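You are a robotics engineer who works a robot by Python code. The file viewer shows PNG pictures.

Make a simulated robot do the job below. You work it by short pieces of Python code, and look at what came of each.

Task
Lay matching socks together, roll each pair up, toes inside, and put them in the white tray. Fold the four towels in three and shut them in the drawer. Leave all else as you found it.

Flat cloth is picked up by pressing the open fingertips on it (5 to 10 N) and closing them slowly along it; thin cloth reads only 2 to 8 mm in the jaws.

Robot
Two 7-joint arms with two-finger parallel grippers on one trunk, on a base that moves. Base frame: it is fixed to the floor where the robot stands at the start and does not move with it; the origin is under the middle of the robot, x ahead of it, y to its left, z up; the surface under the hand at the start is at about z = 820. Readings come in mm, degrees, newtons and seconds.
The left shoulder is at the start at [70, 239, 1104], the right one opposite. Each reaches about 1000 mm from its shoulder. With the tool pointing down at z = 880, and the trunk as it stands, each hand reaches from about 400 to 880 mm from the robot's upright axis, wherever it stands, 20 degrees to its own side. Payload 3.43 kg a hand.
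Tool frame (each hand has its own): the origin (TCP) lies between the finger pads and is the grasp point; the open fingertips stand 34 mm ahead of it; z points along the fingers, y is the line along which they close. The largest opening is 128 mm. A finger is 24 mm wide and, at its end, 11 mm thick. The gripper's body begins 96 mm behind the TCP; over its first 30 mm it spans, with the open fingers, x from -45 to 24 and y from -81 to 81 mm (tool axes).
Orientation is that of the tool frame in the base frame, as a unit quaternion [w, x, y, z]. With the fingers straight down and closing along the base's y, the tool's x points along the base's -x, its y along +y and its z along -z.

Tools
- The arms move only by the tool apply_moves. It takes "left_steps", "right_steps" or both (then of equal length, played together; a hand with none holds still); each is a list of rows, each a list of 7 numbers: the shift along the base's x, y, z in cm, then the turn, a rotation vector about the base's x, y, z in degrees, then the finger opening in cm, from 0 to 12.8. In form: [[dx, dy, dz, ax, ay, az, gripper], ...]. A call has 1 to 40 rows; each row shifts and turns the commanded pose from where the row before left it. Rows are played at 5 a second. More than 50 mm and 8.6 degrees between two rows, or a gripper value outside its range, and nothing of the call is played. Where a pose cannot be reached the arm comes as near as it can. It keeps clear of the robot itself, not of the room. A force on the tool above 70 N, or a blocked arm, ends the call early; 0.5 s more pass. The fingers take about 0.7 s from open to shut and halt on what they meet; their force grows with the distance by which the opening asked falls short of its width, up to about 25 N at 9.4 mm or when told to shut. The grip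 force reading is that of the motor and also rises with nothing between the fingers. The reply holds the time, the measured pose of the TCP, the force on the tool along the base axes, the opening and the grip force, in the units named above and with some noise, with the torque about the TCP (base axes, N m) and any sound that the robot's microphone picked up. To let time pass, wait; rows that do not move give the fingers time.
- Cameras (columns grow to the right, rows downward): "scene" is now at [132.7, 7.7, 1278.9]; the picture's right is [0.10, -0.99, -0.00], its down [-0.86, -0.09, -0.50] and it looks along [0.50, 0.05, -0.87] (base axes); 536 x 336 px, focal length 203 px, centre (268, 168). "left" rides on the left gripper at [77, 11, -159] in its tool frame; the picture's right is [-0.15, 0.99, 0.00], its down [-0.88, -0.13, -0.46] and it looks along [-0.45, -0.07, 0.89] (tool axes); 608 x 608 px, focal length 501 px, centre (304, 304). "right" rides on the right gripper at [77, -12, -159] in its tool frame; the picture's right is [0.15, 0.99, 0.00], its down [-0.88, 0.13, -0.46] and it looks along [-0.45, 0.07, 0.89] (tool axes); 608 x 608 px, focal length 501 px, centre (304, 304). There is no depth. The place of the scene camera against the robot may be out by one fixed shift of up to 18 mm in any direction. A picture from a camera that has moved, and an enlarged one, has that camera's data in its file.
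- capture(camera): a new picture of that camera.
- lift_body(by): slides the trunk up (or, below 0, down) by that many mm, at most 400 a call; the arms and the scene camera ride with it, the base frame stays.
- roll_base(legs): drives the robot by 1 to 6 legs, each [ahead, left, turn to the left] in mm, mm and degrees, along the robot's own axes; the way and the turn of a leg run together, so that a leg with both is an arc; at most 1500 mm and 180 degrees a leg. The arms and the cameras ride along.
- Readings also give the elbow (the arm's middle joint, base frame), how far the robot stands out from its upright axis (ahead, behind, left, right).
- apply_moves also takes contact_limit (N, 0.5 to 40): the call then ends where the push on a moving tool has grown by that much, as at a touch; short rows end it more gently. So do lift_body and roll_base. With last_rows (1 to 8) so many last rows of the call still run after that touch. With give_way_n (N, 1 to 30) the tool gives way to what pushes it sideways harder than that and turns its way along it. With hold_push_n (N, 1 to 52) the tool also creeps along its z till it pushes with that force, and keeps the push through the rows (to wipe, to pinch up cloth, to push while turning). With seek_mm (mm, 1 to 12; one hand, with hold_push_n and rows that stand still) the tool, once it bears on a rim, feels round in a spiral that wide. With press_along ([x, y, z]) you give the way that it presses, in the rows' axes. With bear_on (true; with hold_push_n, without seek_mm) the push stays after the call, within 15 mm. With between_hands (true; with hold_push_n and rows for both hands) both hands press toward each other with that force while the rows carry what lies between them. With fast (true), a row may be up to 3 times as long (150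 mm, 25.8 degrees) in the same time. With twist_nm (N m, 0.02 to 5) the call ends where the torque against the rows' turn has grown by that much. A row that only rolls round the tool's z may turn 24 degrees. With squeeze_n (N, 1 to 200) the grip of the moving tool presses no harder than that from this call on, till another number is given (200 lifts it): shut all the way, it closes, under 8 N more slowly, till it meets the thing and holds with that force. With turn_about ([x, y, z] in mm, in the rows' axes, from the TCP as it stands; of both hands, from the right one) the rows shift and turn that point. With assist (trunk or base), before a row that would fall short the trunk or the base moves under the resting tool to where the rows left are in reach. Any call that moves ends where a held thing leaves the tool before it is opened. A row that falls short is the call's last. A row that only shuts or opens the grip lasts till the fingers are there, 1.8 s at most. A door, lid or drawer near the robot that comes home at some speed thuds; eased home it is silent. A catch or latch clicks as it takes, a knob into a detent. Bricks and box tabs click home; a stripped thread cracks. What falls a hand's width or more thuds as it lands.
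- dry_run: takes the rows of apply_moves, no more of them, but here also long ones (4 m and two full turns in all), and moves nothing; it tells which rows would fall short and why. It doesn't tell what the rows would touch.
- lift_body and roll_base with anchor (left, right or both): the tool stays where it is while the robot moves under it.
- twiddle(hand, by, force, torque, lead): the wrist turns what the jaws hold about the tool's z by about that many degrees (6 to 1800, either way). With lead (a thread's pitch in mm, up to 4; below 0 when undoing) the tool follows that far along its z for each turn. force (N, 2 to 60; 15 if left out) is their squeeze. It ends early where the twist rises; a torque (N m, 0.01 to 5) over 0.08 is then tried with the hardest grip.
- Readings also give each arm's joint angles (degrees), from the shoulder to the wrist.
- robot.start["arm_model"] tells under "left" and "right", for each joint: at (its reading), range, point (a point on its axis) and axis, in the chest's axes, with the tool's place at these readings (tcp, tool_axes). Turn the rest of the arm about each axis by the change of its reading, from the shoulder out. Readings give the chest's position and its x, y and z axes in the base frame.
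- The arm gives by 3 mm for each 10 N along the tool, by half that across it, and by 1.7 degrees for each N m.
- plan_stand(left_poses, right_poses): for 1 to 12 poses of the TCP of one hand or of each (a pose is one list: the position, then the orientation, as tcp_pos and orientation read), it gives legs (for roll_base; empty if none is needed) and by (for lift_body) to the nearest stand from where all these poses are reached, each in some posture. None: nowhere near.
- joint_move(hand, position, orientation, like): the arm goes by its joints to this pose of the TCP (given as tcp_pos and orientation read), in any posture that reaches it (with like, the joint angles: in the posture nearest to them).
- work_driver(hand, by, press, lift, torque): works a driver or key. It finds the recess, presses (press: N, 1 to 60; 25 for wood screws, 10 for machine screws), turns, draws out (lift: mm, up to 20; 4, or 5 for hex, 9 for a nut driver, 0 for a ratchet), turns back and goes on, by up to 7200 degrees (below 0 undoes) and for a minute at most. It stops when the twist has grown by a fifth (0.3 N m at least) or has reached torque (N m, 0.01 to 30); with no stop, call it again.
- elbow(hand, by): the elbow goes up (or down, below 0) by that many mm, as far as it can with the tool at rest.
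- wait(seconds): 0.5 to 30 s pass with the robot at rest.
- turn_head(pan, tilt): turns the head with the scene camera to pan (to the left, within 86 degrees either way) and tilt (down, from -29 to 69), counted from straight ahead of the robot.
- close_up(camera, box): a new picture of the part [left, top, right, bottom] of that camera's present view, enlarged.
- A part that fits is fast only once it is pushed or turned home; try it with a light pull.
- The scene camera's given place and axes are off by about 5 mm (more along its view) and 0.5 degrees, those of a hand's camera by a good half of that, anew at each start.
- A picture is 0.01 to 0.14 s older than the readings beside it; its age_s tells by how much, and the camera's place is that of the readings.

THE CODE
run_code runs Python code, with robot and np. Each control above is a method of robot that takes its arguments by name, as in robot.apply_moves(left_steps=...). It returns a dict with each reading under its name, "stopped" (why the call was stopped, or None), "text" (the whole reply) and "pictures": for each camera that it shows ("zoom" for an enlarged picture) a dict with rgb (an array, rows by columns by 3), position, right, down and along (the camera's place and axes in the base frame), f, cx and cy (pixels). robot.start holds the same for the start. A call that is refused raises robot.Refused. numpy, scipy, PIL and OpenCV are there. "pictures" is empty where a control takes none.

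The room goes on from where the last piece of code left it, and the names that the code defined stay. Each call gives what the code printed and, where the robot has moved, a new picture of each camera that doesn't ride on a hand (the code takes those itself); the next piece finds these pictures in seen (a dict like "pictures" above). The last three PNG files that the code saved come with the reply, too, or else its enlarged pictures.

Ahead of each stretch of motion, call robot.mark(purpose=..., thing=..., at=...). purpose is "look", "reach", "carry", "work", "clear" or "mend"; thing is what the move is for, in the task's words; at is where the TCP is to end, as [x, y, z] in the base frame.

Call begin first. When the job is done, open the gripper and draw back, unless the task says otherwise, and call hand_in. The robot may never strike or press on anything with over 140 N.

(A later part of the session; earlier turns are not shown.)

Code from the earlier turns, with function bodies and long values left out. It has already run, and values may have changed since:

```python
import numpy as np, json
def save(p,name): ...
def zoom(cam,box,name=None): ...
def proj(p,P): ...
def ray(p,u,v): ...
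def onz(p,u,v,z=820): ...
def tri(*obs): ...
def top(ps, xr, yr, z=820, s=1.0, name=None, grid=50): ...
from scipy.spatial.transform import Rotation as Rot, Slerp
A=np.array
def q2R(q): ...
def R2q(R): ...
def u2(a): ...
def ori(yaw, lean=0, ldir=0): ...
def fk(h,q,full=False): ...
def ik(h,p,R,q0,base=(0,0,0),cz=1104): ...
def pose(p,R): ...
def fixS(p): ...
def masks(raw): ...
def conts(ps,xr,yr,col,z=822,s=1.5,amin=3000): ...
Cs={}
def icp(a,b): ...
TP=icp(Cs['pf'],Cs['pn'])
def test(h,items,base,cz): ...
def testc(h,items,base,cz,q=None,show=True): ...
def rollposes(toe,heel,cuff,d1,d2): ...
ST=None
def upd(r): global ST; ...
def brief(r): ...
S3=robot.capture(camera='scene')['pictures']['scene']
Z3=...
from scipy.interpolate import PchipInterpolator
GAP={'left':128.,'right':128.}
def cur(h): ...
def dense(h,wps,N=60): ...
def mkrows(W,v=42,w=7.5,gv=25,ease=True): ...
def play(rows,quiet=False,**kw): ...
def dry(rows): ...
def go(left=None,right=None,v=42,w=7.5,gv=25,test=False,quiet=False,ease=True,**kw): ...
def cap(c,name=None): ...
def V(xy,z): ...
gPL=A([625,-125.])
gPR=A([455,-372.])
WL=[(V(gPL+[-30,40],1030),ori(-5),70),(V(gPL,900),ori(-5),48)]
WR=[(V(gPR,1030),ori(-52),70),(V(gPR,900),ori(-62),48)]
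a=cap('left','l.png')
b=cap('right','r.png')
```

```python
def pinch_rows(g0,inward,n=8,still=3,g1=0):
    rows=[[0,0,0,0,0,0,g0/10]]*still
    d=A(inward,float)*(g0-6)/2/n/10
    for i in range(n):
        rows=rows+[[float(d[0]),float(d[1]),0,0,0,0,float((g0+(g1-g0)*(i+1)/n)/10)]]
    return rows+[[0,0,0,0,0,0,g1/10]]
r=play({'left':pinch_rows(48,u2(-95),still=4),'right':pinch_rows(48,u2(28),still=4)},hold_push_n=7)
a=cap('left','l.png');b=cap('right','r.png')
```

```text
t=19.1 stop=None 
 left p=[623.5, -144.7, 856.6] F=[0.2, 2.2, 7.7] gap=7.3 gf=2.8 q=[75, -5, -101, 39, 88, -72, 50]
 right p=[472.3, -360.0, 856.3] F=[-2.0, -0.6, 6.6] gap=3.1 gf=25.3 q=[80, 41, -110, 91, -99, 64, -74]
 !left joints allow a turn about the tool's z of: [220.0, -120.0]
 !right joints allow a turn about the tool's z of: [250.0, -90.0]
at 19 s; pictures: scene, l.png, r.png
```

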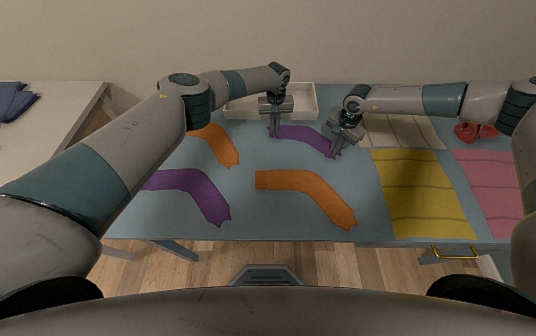

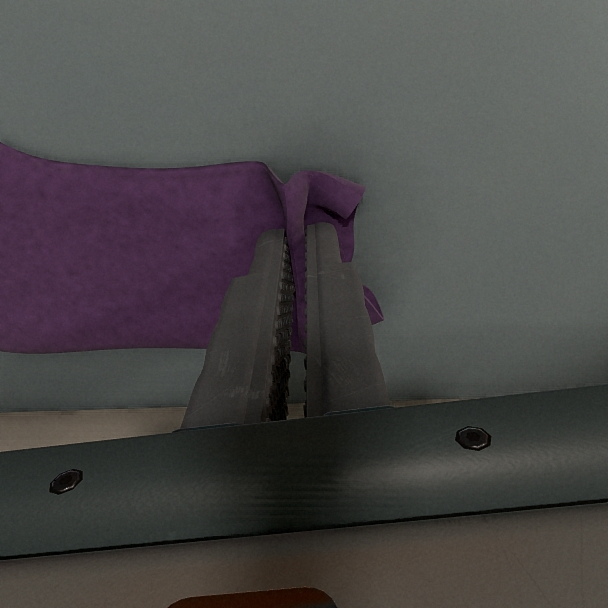

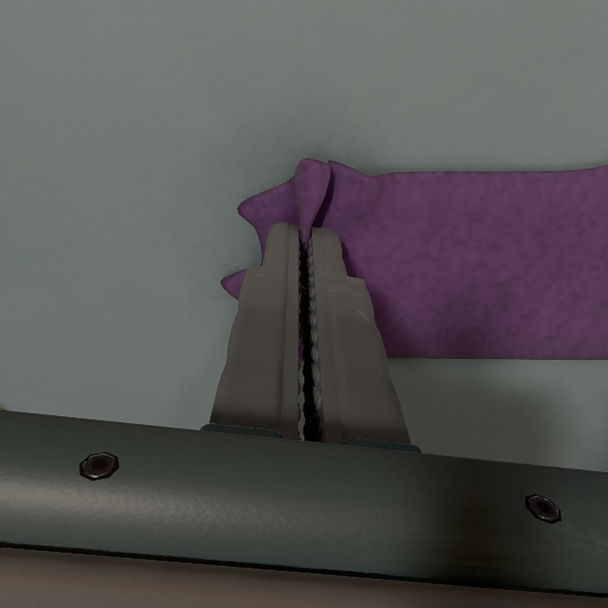

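```python
ps3=[fixS(x) for x in [S3]+Z3]
cs=sorted(conts(ps3,(150,800),(-430,430),'p'),key=lambda c:c[:,0].mean())
print([c.mean(0) for c in cs],Cs['pn'].mean(0),Cs['pf'].mean(0))
pl,pr=cur('left')[0][:2],cur('right')[0][:2]
tl,tr=pl@TP[0].T+TP[1],pr@TP[0].T+TP[1]
ch=(tr-tl)/np.linalg.norm(tr-tl); n=A([-ch[1],ch[0]]); print(tl,tr,n)
WL=[(V(pl+[0,15],965),None,0),(V((pl+tl)/2+n*40,1020),None,0),(V(tl+n*85,1000),ori(-4.4),0)]
WR=[(V(pr+[0,15],965),None,0),(V((pr+tr)/2+n*40,1020),None,0),(V(tr+n*85,1000),ori(-61.4),0)]
t=go(WL,WR,test=True,v=36)
if 'every row' in t:
    robot.mark(purpose='carry',thing='purple sock',at=V(tl,862).tolist())
    r=go(WL,WR,v=36)
    a=cap('left','l.png');b=cap('right','r.png');z=zoom('scene',[100,90,300,250],'z.png')
```

```text
[array([407.8875969 , 228.86918605]), array([ 564.33333333, -259.02541544])] [405.42178838 225.74668595] [ 560.13372377 -261.46754514]
[468.0435972  341.75686864] [319.11602241 124.87877507] [ 0.82435431 -0.56607418]
DRY 17 every row is in reach
t=24.3 stop=None 
 left p=[537.6, 292.7, 997.5] F=[-0.1, 0.0, 0.1] gap=3.5 gf=24.0 q=[89, 60, -101, 105, 86, -79, 51]
 right p=[389.9, 76.4, 996.9] F=[-0.3, 0.8, -0.4] gap=3.1 gf=24.6 q=[90, -2, -102, 100, -92, 78, -26]
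 !left joints allow a turn about the tool's z of: [220.0, -120.0]
 !right joints allow a turn about the tool's z of: [200.0, -140.0]
at 24 s; pictures: scene, l.png, r.png, z.png
```

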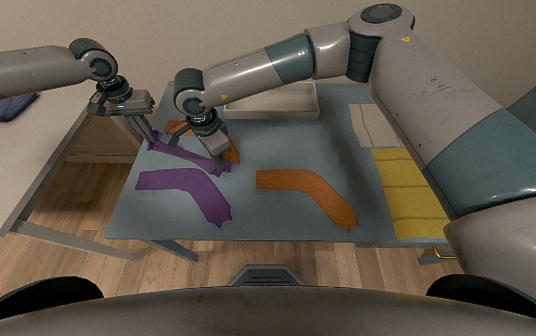

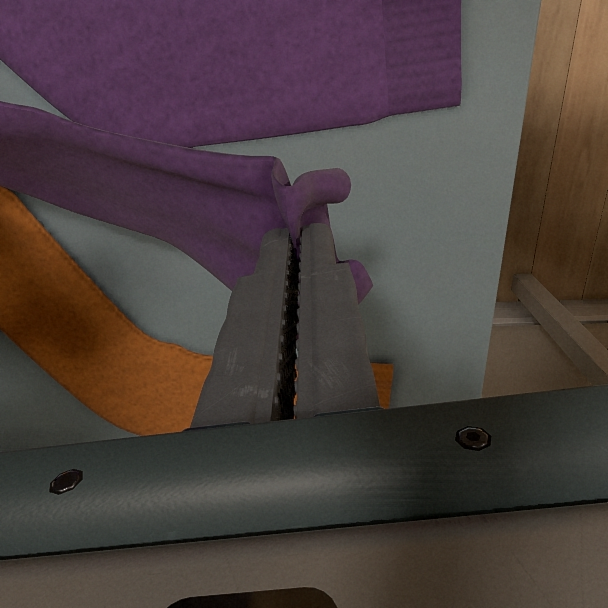

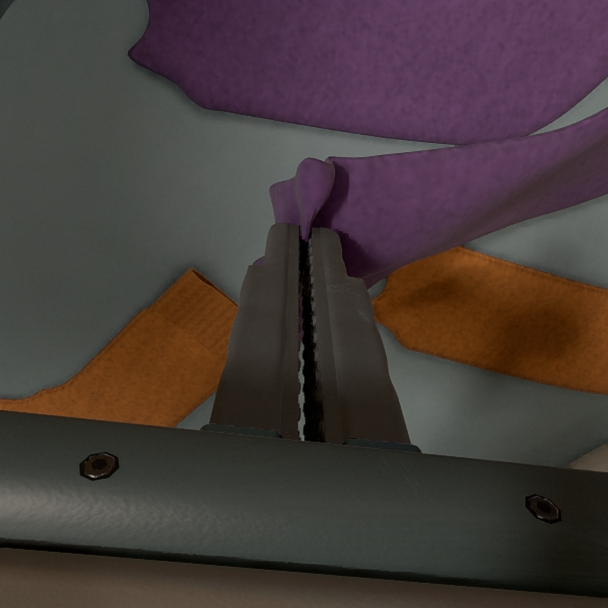

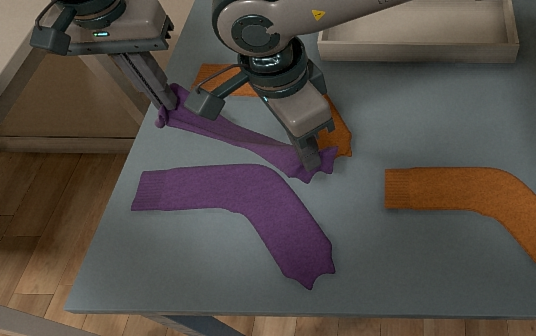

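```python
tl=tl+[1,1];tr=tr+[1,1]
WL=[(V(tl+n*82,958),None,0),(V(tl+n*36,908),None,0),(V(tl,864),None,0)]
WR=[(V(tr+n*82,958),None,0),(V(tr+n*36,908),None,0),(V(tr,864),None,0)]
r=go(WL,WR,v=20)
a=cap('left','l.png');b=cap('right','r.png');z=zoom('scene',[110,130,270,240],'z.png')
```

```text
t=26.9 stop=None 
 left p=[469.2, 342.4, 864.5] F=[0.0, -0.4, 1.0] gap=3.5 gf=23.4 q=[77, 66, -108, 109, 74, -64, 53]
 right p=[319.6, 125.9, 864.5] F=[0.4, 0.9, 0.0] gap=3.1 gf=24.8 q=[77, -11, -112, 97, -105, 73, -16]
 !left joints allow a turn about the tool's z of: [230.0, -120.0]
 !right joints allow a turn about the tool's z of: [210.0, -150.0]
at 27 s; pictures: scene, l.png, r.png, z.png
```

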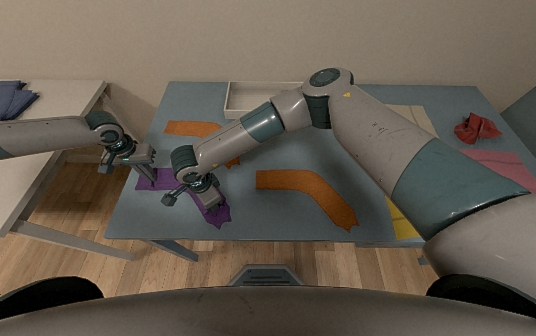

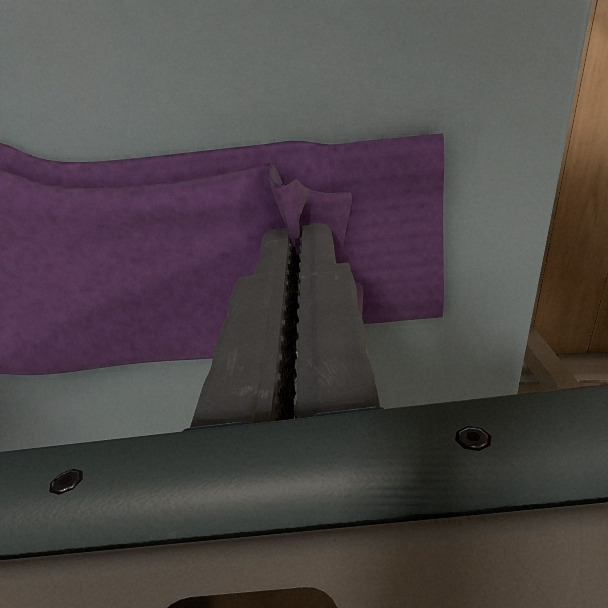

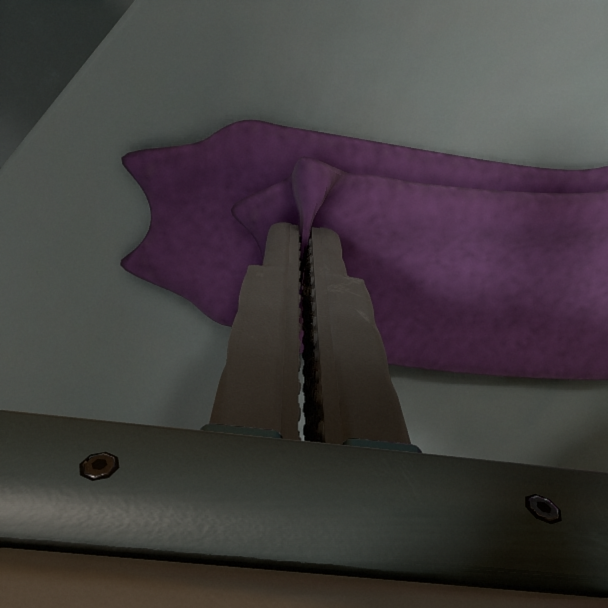

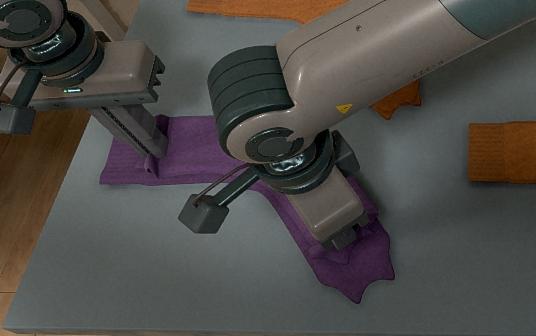

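```python
tl2=tl+[-7,2];tr2=tr+[-5,5]
r=go([(V(tl2,863),None,0),(V(tl2,860),None,0)],[(V(tr2,863),None,0),(V(tr2,860),None,0)],v=8,quiet=False)
def spread_rows(g0,outward,n=6):
    d=A(outward,float)*(g0-4)/2/n/10
    return [[float(d[0]),float(d[1]),0,0,0,0,float((4+(g0-4)*(i+1)/n)/10)] for i in range(n)]+[[0,0,0,0,0,0,g0/10]]
robot.mark(purpose='clear',thing='purple sock',at=V(tl2+[2,22],860).tolist())
r=play({'left':spread_rows(50,u2(85.6)),'right':spread_rows(50,u2(208.6))},hold_push_n=3)
a=cap('left','l.png');b=cap('right','r.png')
```

```text
t=27.6 stop=None 
 left p=[462.5, 345.0, 860.8] F=[0.8, -0.4, 3.1] gap=3.5 gf=24.0 q=[76, 66, -108, 110, 73, -64, 54]
 right p=[315.4, 130.6, 860.0] F=[0.6, -0.3, 1.0] gap=3.1 gf=24.9 q=[77, -11, -112, 96, -106, 73, -16]
 !left joints allow a turn about the tool's z of: [230.0, -120.0]
 !right joints allow a turn about the tool's z of: [220.0, -160.0]
t=30.0 stop=None 
 left p=[464.1, 368.3, 858.8] F=[-0.7, -1.6, 1.2] gap=50.8 gf=1.1 q=[76, 68, -108, 108, 74, -63, 50]
 right p=[295.0, 119.9, 858.8] F=[1.0, 1.3, 2.3] gap=47.9 gf=0.0 q=[76, -10, -113, 101, -108, 73, -12]
 !left joints allow a turn about the tool's z of: [220.0, -120.0]
 !right joints allow a turn about the tool's z of: [210.0, -160.0]
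at 30 s; pictures: scene, l.png, r.png
```

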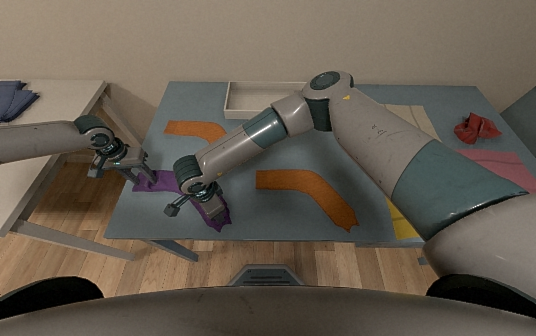

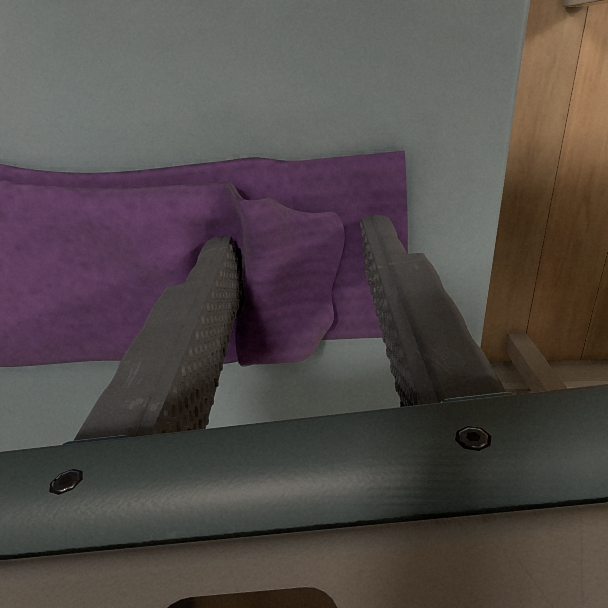

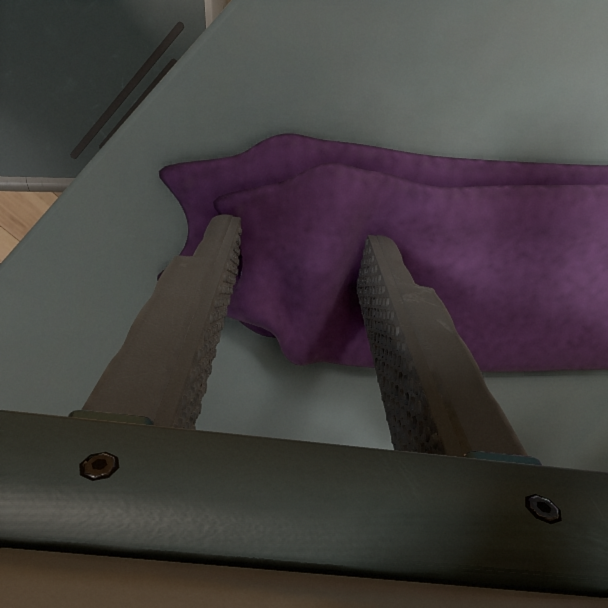

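```python
gOL=A([726,284.]);gOR=A([521,60.])
pl,pr=cur('left')[0][:2],cur('right')[0][:2]
WL=[(V(pl+[5,0],905),None,50),(V((pl+gOL)/2,935),None,48),(V(gOL,895),ori(-14),48)]
WR=[(V(pr+[5,0],905),None,50),(V((pr+gOR)/2,935),None,48),(V(gOR,895),ori(-70),48)]
t=go(WL,WR,test=True)
if 'every row' in t:
    robot.mark(purpose='reach',thing='orange sock',at=V(gOL,857).tolist())
    r=go(WL,WR)
    a=cap('left');b=cap('right');z=zoom('scene',[110,130,270,240],'z.png')
    top([a,b],(400,800),(-50,400),s=1.6,z=822,name='top.png')
```

```text
DRY 9 every row is in reach
t=32.5 stop=None 
 left p=[726.2, 284.6, 894.4] F=[-0.1, 0.2, -0.1] gap=47.6 gf=0.1 q=[79, 35, -99, 50, 93, -72, 12]
 right p=[520.5, 60.1, 894.5] F=[-0.6, 1.1, -0.7] gap=47.6 gf=0.1 q=[80, -7, -105, 69, -94, 74, -42]
 !left joints allow a turn about the tool's z of: [180.0, -160.0]
 !right joints allow a turn about the tool's z of: [220.0, -120.0]
at 32 s; pictures: scene, z.png, top.png
```

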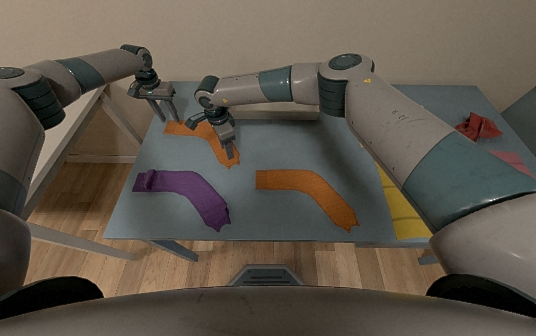

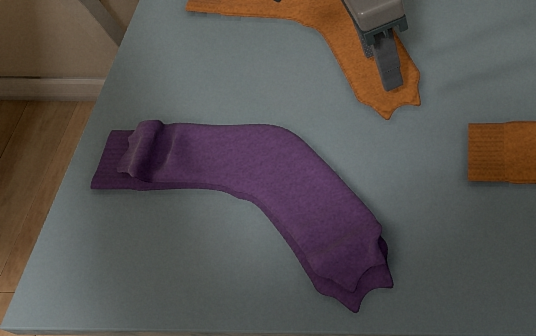

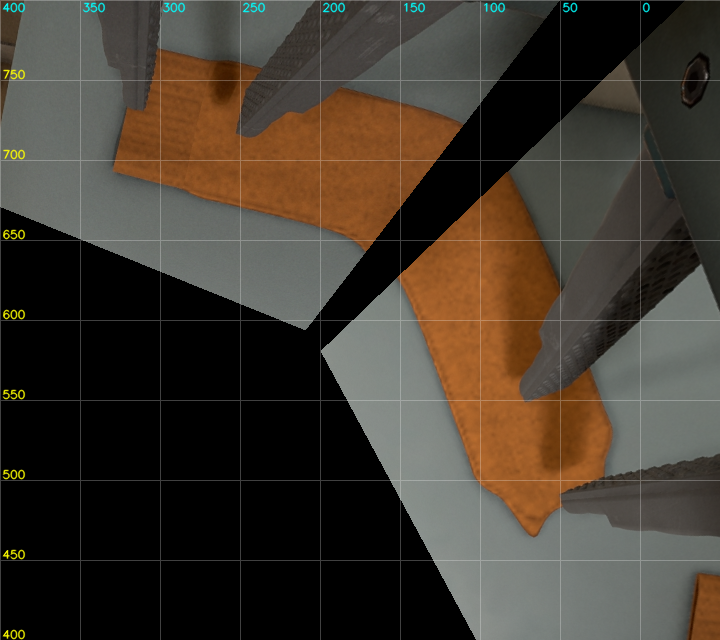

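```python
def rigid(a,b):
    a=A(a,float);b=A(b,float);ca,cb=a.mean(0),b.mean(0);U,S,Vt=np.linalg.svd((a-ca).T@(b-cb));R=Vt.T@U.T
    return R,cb-R@ca,np.degrees(np.arctan2(R[1,0],R[0,0])),np.linalg.norm((a-ca)@R.T+cb-b,axis=1)
TO=rigid([(772,313),(693,329),(466,67),(482,22)],[(441,-37),(362,-26),(158,-302),(177,-343)]);print(TO[2:])
gOL=A([724,279.]);gOR=A([524,61.])
r=go([(V(gOL,859),None,42)],[(V(gOR,859),None,42)],v=22,quiet=True)
r=play({'left':pinch_rows(42,u2(-104),n=7,still=4)+[[0]*7],'right':pinch_rows(42,u2(20),n=7,still=4)+[[0]*7]},hold_push_n=7)
a=cap('left','l.png');b=cap('right','r.png')
pl,pr=cur('left')[0][:2],cur('right')[0][:2]
tl,tr=pl@TO[0].T+TO[1],pr@TO[0].T+TO[1]
ch=(tr-tl)/np.linalg.norm(tr-tl); n=A([-ch[1],ch[0]]); print(tl,tr,n)
yl,yr=-14+TO[2],-70+TO[2]
WL=[(V(pl+[-10,-10],965),None,0),(V((pl+tl)/2+n*40,1005),None,0),(V(tl+n*70,965),ori(yl),0),(V(tl+n*28,908),None,0),(V(tl-n*4,863),None,0)]
WR=[(V(pr+[-10,-10],965),None,0),(V((pr+tr)/2+n*40,1005),None,0),(V(tr+n*70,965),ori(yr),0),(V(tr+n*28,908),None,0),(V(tr-n*4,863),None,0)]
t=go(WL,WR,test=True,v=30)
```

```text
(np.float64(4.260509357253144), array([3.21394182, 1.89292142, 1.87905278, 3.62609331]))
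t=36.8 stop=None 
 left p=[720.0, 262.0, 856.5] F=[0.4, 2.1, 6.9] gap=6.6 gf=3.0 q=[75, 32, -98, 48, 91, -69, 13]
 right p=[541.2, 67.1, 856.2] F=[-2.2, -0.3, 6.4] gap=3.5 gf=20.7 q=[76, -10, -106, 57, -95, 72, -49]
 !left joints allow a turn about the tool's z of: [180.0, -160.0]
 !right joints allow a turn about the tool's z of: [220.0, -120.0]
[395.03977611 -89.2954796 ] [ 231.21327179 -296.94019175] [ 0.7850731  -0.61940312]
DRY 25 every row is in reach
at 37 s; pictures: scene, l.png, r.png
```

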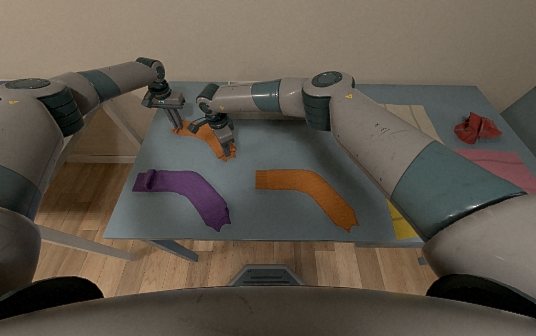

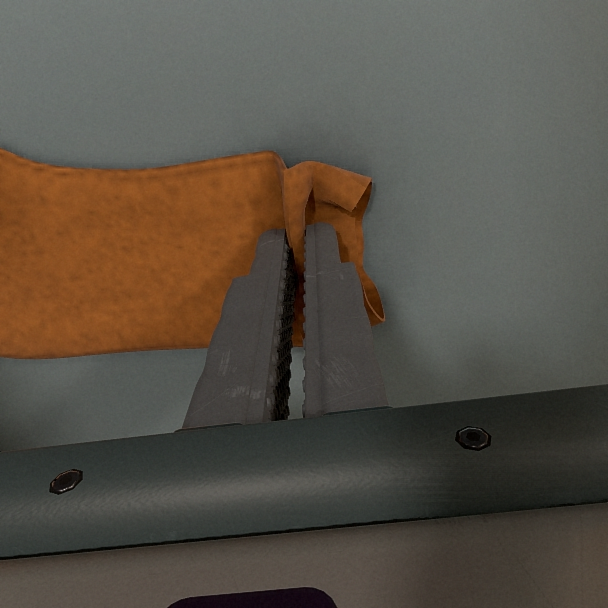

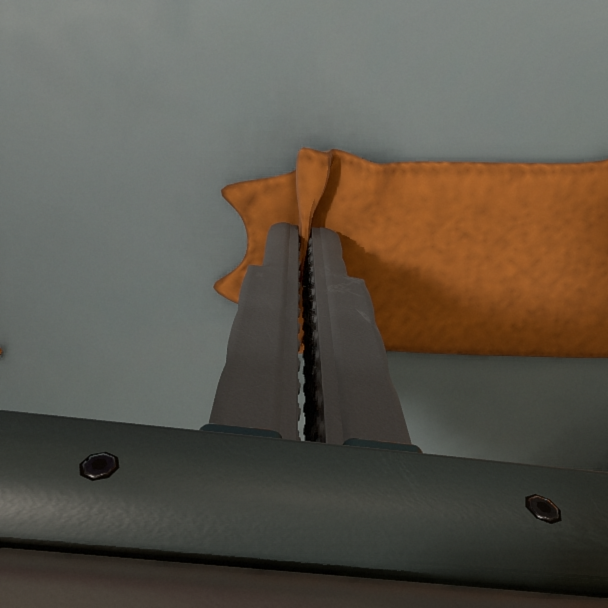

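```python
robot.mark(purpose='carry',thing='orange sock',at=V(tl,862).tolist())
r=play({h:[[0,0,0,0,0,0,0]] for h in ('left','right')})
r=go(WL,WR,v=32)
a=cap('left','l.png');b=cap('right','r.png');z=zoom('scene',[230,140,390,250],'z.png')
```

```text
t=37.1 stop=None 
 left p=[719.9, 261.9, 856.5] F=[0.4, 1.8, 7.0] gap=6.6 gf=3.3 q=[75, 32, -98, 48, 91, -69, 13]
 right p=[541.2, 67.1, 856.2] F=[-2.3, -0.2, 6.7] gap=3.5 gf=20.4 q=[76, -10, -106, 57, -95, 72, -49]
 !left joints allow a turn about the tool's z of: [180.0, -160.0]
 !right joints allow a turn about the tool's z of: [220.0, -120.0]
t=43.3 stop=None 
 left p=[390.7, -87.7, 859.8] F=[-0.1, -1.0, 1.3] gap=3.5 gf=24.3 q=[76, 13, -107, 102, 72, -74, 94]
 right p=[228.0, -296.2, 860.1] F=[0.5, 0.0, 3.8] gap=3.5 gf=20.9 q=[75, 53, -116, 135, -126, 71, -34]
 !left joints allow a turn about the tool's z of: [270.0, -100.0]
 !right joints allow a turn about the tool's z of: [220.0, -150.0]
at 43 s; pictures: scene, l.png, r.png, z.png
```

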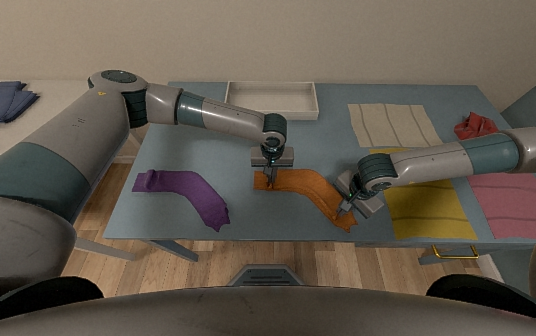

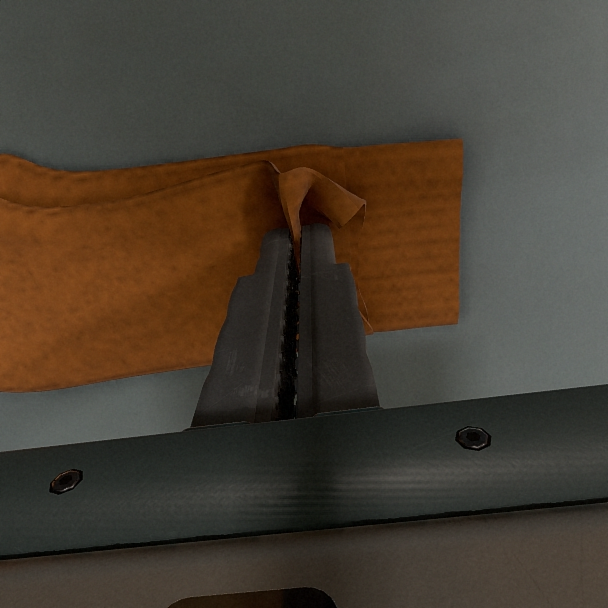

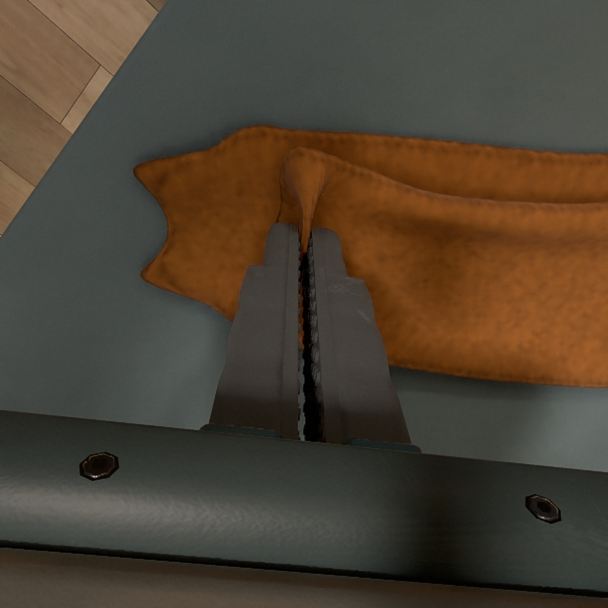

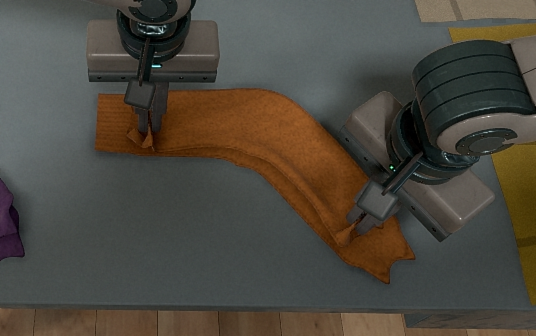

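```python
def cur(h):
    p=A(ST[h+'_tcp_pos'],float);R=q2R(ST[h+'_orientation']);F=A(ST[h+'_ft_force'],float)
    z=R.apply([0,0,1]);fa=F@z
    if np.linalg.norm(F)>2: p=p-0.4*fa*z-0.15*(F-fa*z)
    return p,R
pl,pr=cur('left')[0][:2],cur('right')[0][:2]
r=go([(V(pl+[-5,4],874),None,0),(V(pl+[-11,8],868),None,0),(V(pl+[-9,7],860),None,0)],[(V(pr+[-7,5],874),None,0),(V(pr+[-14,10],868),None,0),(V(pr+[-10,8],860),None,0)],v=10,quiet=True)
robot.mark(purpose='clear',thing='orange sock',at=V(pl+[-5,28],920).tolist())
r=play({'left':spread_rows(50,u2(80)),'right':spread_rows(50,u2(204))},hold_push_n=4)
a=cap('left','l.png');b=cap('right','r.png');z=zoom('scene',[230,140,390,250],'z.png')
```

```text
t=47.2 stop=None 
 left p=[386.5, -58.6, 858.8] F=[-0.6, -2.0, 3.5] gap=50.4 gf=0.0 q=[76, 16, -108, 106, 70, -74, 94]
 right p=[197.4, -296.0, 858.5] F=[2.2, 1.6, 2.9] gap=50.8 gf=0.8 q=[73, 55, -118, 139, -130, 72, -31]
 !left joints allow a turn about the tool's z of: [270.0, -100.0]
 !right joints allow a turn about the tool's z of: [220.0, -150.0]
at 48 s; pictures: scene, l.png, r.png, z.png
```

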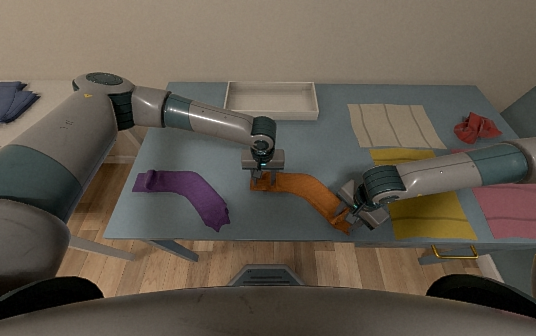

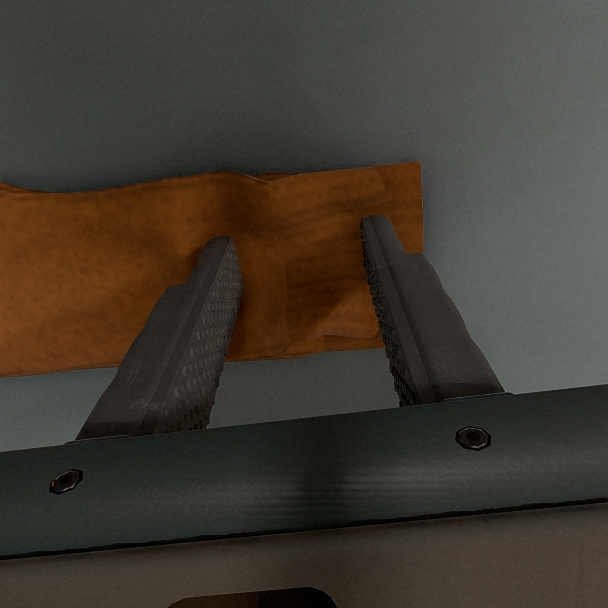

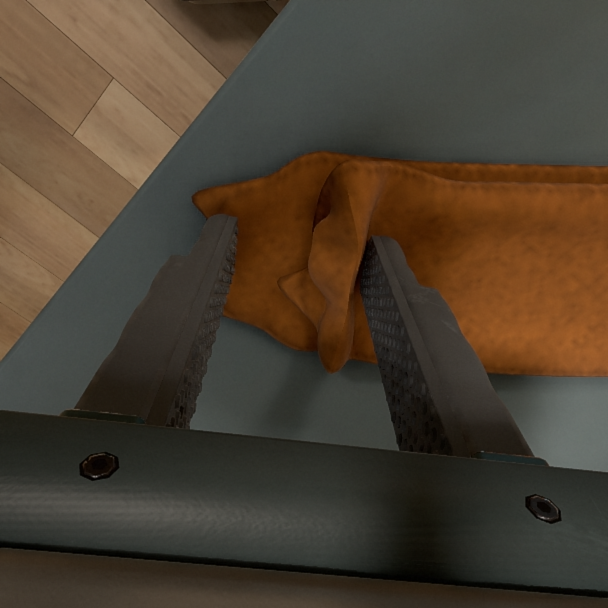

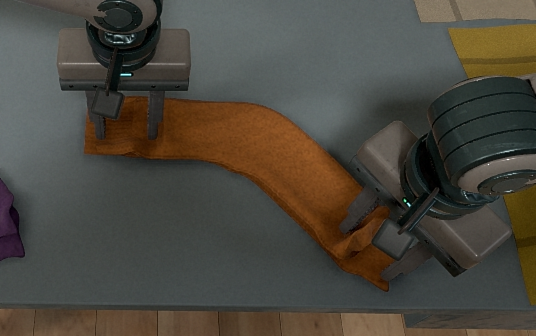

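```python
def basepose(): return tuple(ST['robot x, y, heading'])
def qnow(h): return A(ST[h+'_joint angles'])
def rollseq(toe,heel,cuff,d1,d2,lb=-45,lf=55,flip=0):
    it=[]
    toe,heel,cuff=map(A,(toe,heel,cuff))
    for p,d in [(toe,d1),((toe+heel)/2,d1),(heel,d1),(heel,(d1+d2)/2),(heel,d2),((heel+cuff)/2,d2),(cuff,d2)]:
        for l in (0,lb,0,lf):
            R=ori(d-90+flip,l,d); it.append((A([p[0],p[1],835.])-R.apply([0,0,34]),R))
    return it
Oseq=rollseq((200,-295),(355,-218),(388,-50),24,80)
Pseq=rollseq((275,108),(445,200),(462,380),29,85)
b0=basepose();print(b0)
for db in [(0,0),(-60,0),(-60,60),(0,100)]:
  for cz in (1380,1450):
    b=(b0[0]+db[0],b0[1]+db[1],b0[2])
    print(db,cz,'R/O',A(testc('right',Oseq,b,cz,q=qnow('right'),show=False)).round().astype(int).tolist())
    print(db,cz,'L/P',A(testc('left',Pseq,b,cz,q=qnow('left'),show=False)).round().astype(int).tolist())
```

```text
(-92.3, 14.5, -9.6)
(0, 0) 1380 R/O [0, 0, 0, 0, 0, 0, 0, 0, 0, 0, 0, 0, 0, 0, 0, 0, 0, 0, 0, 0, 0, 0, 0, 0, 0, 0, 0, 23]
(0, 0) 1380 L/P [0, 0, 0, 0, 0, 0, 0, 0, 0, 0, 0, 0, 0, 0, 0, 0, 0, 0, 0, 0, 0, 0, 0, 0, 0, 0, 0, 0]
(0, 0) 1450 R/O [0, 0, 0, 0, 0, 0, 0, 0, 0, 0, 0, 12, 0, 0, 0, 0, 0, 0, 0, 0, 0, 0, 0, 0, 0, 0, 0, 34]
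(0, 0) 1450 L/P [0, 0, 0, 0, 0, 0, 0, 0, 0, 0, 0, 10, 0, 0, 0, 0, 0, 0, 0, 0, 0, 0, 0, 0, 0, 0, 0, 0]
(-60, 0) 1380 R/O [0, 0, 0, 0, 0, 0, 0, 0, 0, 0, 0, 22, 0, 0, 0, 0, 0, 0, 0, 0, 0, 0, 0, 0, 0, 0, 0, 41]
(-60, 0) 1380 L/P [0, 0, 0, 0, 0, 0, 0, 0, 0, 0, 0, 20, 0, 0, 0, 0, 0, 0, 0, 0, 0, 0, 0, 0, 0, 0, 0, 0]
(-60, 0) 1450 R/O [0, 0, 0, 0, 0, 0, 0, 0, 0, 0, 0, 51, 0, 0, 0, 21, 0, 3, 0, 0, 0, 0, 0, 12, 0, 0, 0, 60]
(-60, 0) 1450 L/P [0, 0, 0, 0, 0, 0, 0, 0, 0, 0, 0, 49, 134, 128, 134, 10, 0, 0, 0, 0, 0, 0, 0, 0, 0, 0, 0, 17]
(-60, 60) 1380 R/O [0, 0, 0, 0, 0, 0, 0, 0, 0, 0, 0, 18, 0, 0, 0, 0, 0, 0, 0, 0, 0, 0, 0, 0, 0, 0, 0, 6]
(-60, 60) 1380 L/P [0, 0, 0, 0, 0, 0, 0, 0, 0, 0, 0, 18, 0, 0, 0, 0, 0, 0, 0, 0, 0, 0, 0, 0, 0, 0, 0, 0]
(-60, 60) 1450 R/O [0, 0, 0, 0, 0, 0, 0, 0, 0, 0, 0, 47, 0, 0, 0, 12, 0, 23, 0, 0, 0, 0, 0, 0, 0, 0, 0, 30]
(-60, 60) 1450 L/P [0, 0, 0, 0, 0, 0, 0, 0, 0, 0, 0, 47, 0, 0, 0, 3, 0, 0, 0, 0, 0, 0, 0, 0, 0, 0, 0, 0]
(0, 100) 1380 R/O [0, 0, 0, 0, 0, 0, 0, 0, 0, 0, 0, 0, 0, 0, 0, 0, 0, 4, 0, 0, 0, 0, 0, 0, 0, 0, 0, 0]
(0, 100) 1380 L/P [0, 0, 0, 0, 0, 0, 0, 0, 0, 0, 0, 0, 0, 0, 0, 0, 0, 0, 0, 0, 0, 0, 0, 0, 0, 0, 0, 0]
(0, 100) 1450 R/O [0, 0, 0, 0, 0, 0, 0, 0, 0, 0, 0, 7, 0, 0, 0, 0, 0, 30, 0, 0, 0, 2, 0, 0, 0, 0, 0, 0]
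(0, 100) 1450 L/P [0, 0, 0, 0, 0, 0, 0, 0, 0, 0, 0, 8, 0, 0, 0, 0, 0, 0, 0, 0, 0, 0, 0, 0, 0, 0, 0, 0]
at 48 s; pictures: none, as the robot has not moved
```

```python
robot.mark(purpose='clear',thing='orange socks',at=[197,-296,933])
r=upd(robot.lift_body(by=75));brief(r);print(r['chest position'])
b=cap('right','r.png');z=zoom('scene',[290,180,380,240],'z.png');z2=zoom('scene',[230,140,390,250])
top([fixS(z2)],(100,480),(-400,0),s=1.8,z=824,name='top.png')
```

```text
t=49.0 stop=None 
 left p=[386.5, -58.4, 932.3] F=[0.1, -0.4, -0.2] gap=50.4 gf=0.2 q=[76, 16, -108, 106, 70, -74, 94]
 right p=[197.0, -296.4, 931.6] F=[0.2, 0.8, -0.5] gap=50.4 gf=0.1 q=[73, 55, -118, 138, -130, 72, -31]
[-84.9, 13.5, 1388.5]
at 49 s; pictures: scene, r.png, z.png, top.png
```

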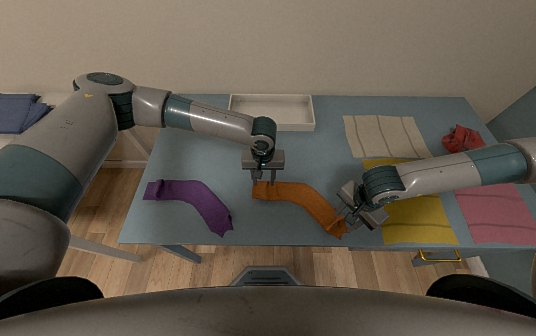

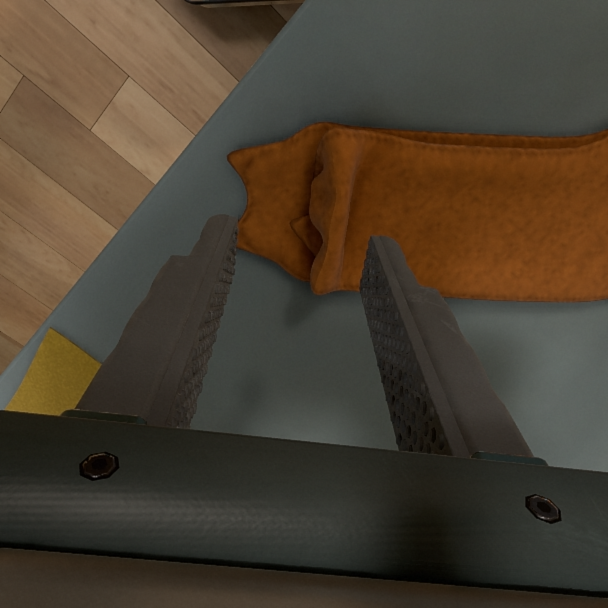

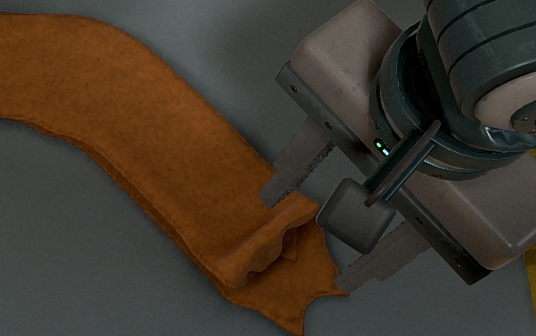

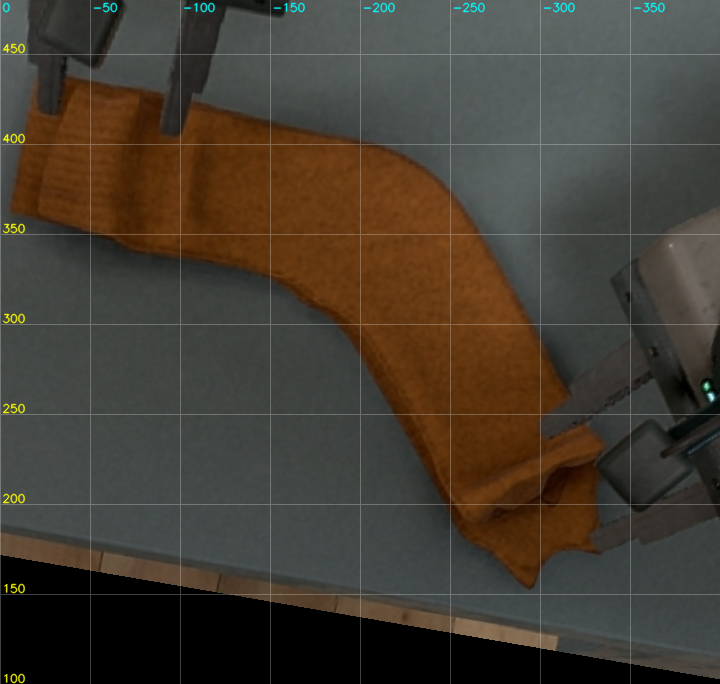

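```python
top([b],(120,340),(-380,-160),s=3,z=823,name='top.png',grid=20)
ZT=820.0
def fpose(o,d,lam,g,s,zlow,ref='mid',t=0,flip=0):
    """tool pose for rolling: o origin xy, d azimuth, lam lean (+forward), g gap, s along-track place of ref tip, zlow height of lowest finger corner over the table"""
    l=np.radians(lam);a=A([-np.sin(l),-np.cos(l)]);c=A([np.cos(l),-np.sin(l)])
    ms={'mid':s,'front':s-g/2*c[0],'rear':s+g/2*c[0]}[ref]
    mz=ZT+zlow+(g/2+9)*abs(np.sin(l))
    tc=A([ms,mz])-34*a
    xy=A(o,float)+u2(d)[:2]*tc[0]+u2(d+90)[:2]*t
    return (A([xy[0],xy[1],tc[1]]),ori(d-90+flip,lam,d),g)
```

```text
at 49 s; pictures: top.png
```

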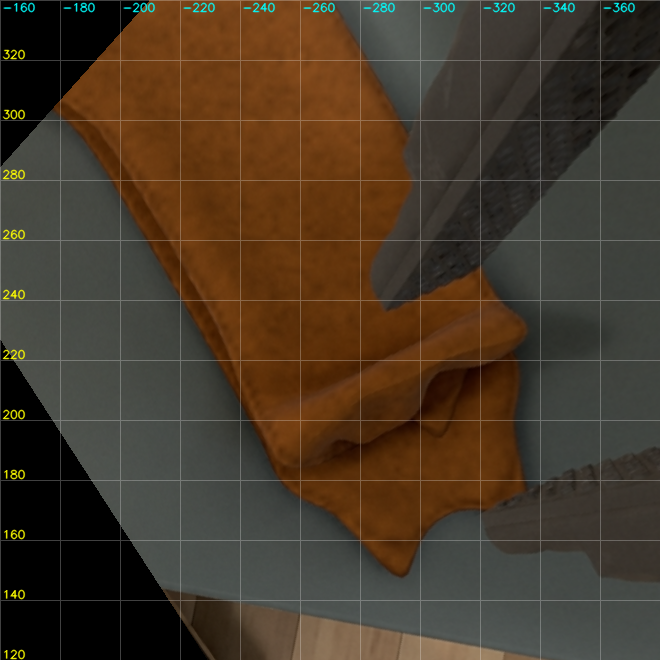

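```python
ZT=820.8
o=A([170,-312.]);d=29.5
F=lambda *a,**k: fpose(o,d,*a,**k)
WR=[F(-10,72,62,25,'front'),F(-10,72,62,0.3,'front')]
WL=[(A([330,110,990.]),ori(-45),60),(A([300,140,980.]),ori(-61),60)]
robot.mark(purpose='reach',thing='orange socks',at=WR[-1][0].round().tolist())
t=go(WL,WR,test=True,v=30)
r=go(WL,WR,v=30)
b=cap('right','r0.png')
```

```text
DRY 10 every row is in reach
t=51.5 stop=None 
 left p=[300.1, 140.6, 980.7] F=[0.4, -0.2, -0.1] gap=59.5 gf=0.0 q=[84, 42, -121, 139, 59, -71, 53]
 right p=[188.4, -301.5, 862.9] F=[0.3, 1.4, 0.0] gap=70.3 gf=0.0 q=[61, 58, -120, 134, -152, 61, -34]
 !left joints allow a turn about the tool's z of: [240.0, -130.0]
 !right joints allow a turn about the tool's z of: [290.0, -160.0]
at 52 s; pictures: scene, r0.png
```

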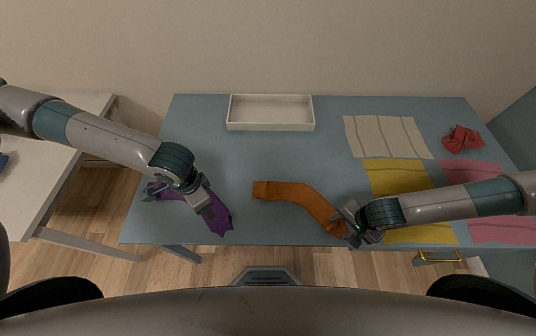

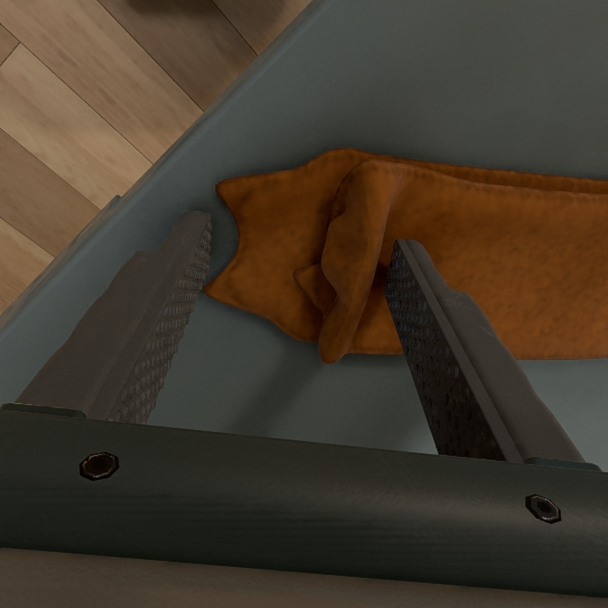

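```python
robot.mark(purpose='work',thing='orange socks',at=F(55,12,66,6,'front')[0].round().tolist())
r=go(None,[F(-3.5,70,62,-0.7,'front')],v=10,w=4,quiet=False)
rows=mkrows({'right':[F(-5,45,62,-0.7,'front'),F(-9,22,62,-0.7,'front'),F(-10,12,62,-0.7,'front')]},v=10,gv=7,ease=False)
rows['right']+=[[0,0,0,0,0,0,0]]*2
r=play(rows,hold_push_n=4,squeeze_n=15)
b=cap('right','r0.png')
```

```text
t=52.5 stop=None 
 left p=[300.5, 141.1, 980.6] F=[0.3, -0.1, -0.1] gap=59.5 gf=0.0 q=[84, 42, -121, 139, 59, -71, 53]
 right p=[191.9, -299.0, 857.3] F=[0.1, 0.4, 1.0] gap=70.3 gf=0.0 q=[65, 54, -121, 131, -143, 63, -35]
 !right joints allow a turn about the tool's z of: [280.0, -150.0]
t=59.7 stop=None 
 left p=[300.2, 141.2, 980.7] F=[0.4, 0.1, -0.1] gap=59.5 gf=0.0 q=[84, 42, -121, 139, 59, -71, 53]
 right p=[213.4, -287.1, 857.3] F=[-0.3, 1.3, 2.7] gap=7.3 gf=17.0 q=[62, 54, -119, 131, -149, 60, -33]
 !right joints allow a turn about the tool's z of: [290.0, -160.0]
at 60 s; pictures: scene, r0.png
```

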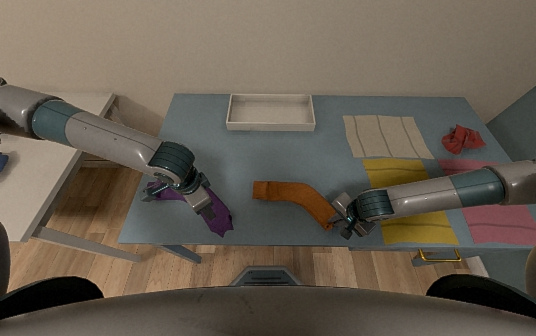

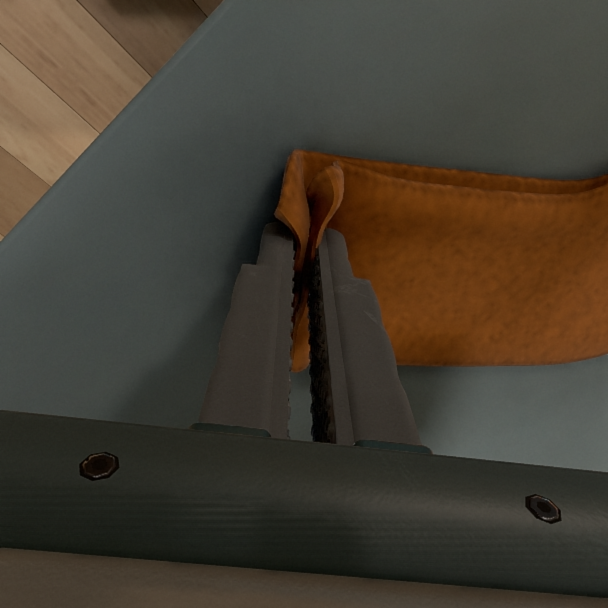

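```python
def hold(w,g=0): return (w[0],w[1],g)
def back(w,dist,g=None,up=0): return (w[0]-w[1].apply([0,0,dist])+[0,0,up],w[1],w[2] if g is None else g)
WR=[hold(F(10,8,64,9,'front')),hold(F(35,8,68,10,'front')),hold(F(55,8,72,7,'front'))]
t=go(None,WR,test=True)
r=go(None,WR,w=7)
b=cap('right','r0.png');z=zoom('scene',[290,180,380,240],'z.png')
```

```text
DRY 10 every row is in reach
t=65.2 stop=None 
 left p=[300.3, 141.9, 980.5] F=[0.3, -0.1, 0.0] gap=59.5 gf=0.1 q=[84, 42, -121, 140, 59, -71, 53]
 right p=[254.3, -264.5, 859.2] F=[-0.5, 1.0, -0.1] gap=7.0 gf=15.5 q=[68, 17, -121, 82, -80, 98, -60]
 !right joints allow a turn about the tool's z of: [240.0, -110.0]
at 66 s; pictures: scene, r0.png, z.png
```

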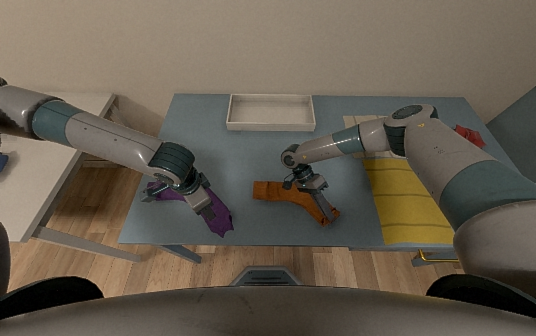

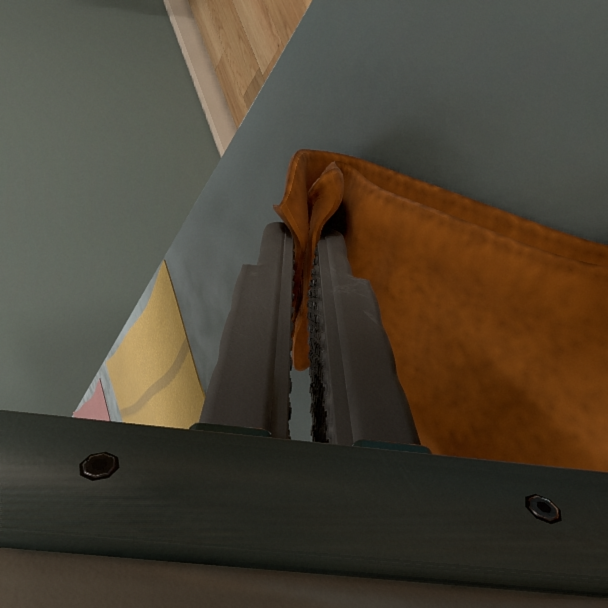

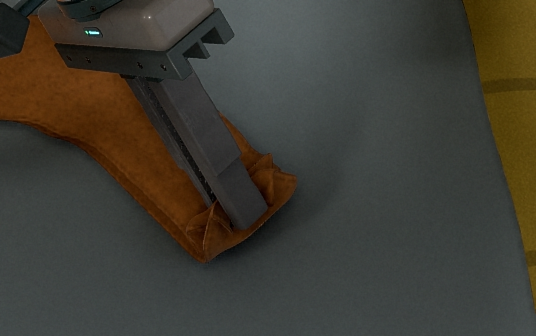

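```python
w1=F(55,8,102,7,'front');w2=F(55,20,102,7,'front')
r=go(None,[hold(F(55,8,86,13,'front')),hold(w1)],v=14,quiet=True)
b=cap('right','r0.png')
r=go(None,[w2],quiet=True,squeeze_n=200)
r=go(None,[F(55,20,125,12,'front'),F(40,30,135,30,'front'),F(15,50,130,45,'front')],v=20)
b=cap('right','r1.png');z=zoom('scene',[290,180,380,240],'z.png')
```

```text
t=74.3 stop=None 
 left p=[300.6, 141.6, 980.5] F=[0.2, -0.6, 0.2] gap=59.5 gf=0.0 q=[84, 42, -121, 140, 59, -71, 53]
 right p=[270.0, -255.7, 907.6] F=[0.2, 0.5, -0.2] gap=50.0 gf=0.0 q=[76, 36, -117, 118, -106, 75, -43]
 !right joints allow a turn about the tool's z of: [220.0, -130.0]
at 74 s; pictures: scene, r0.png, r1.png, z.png
```

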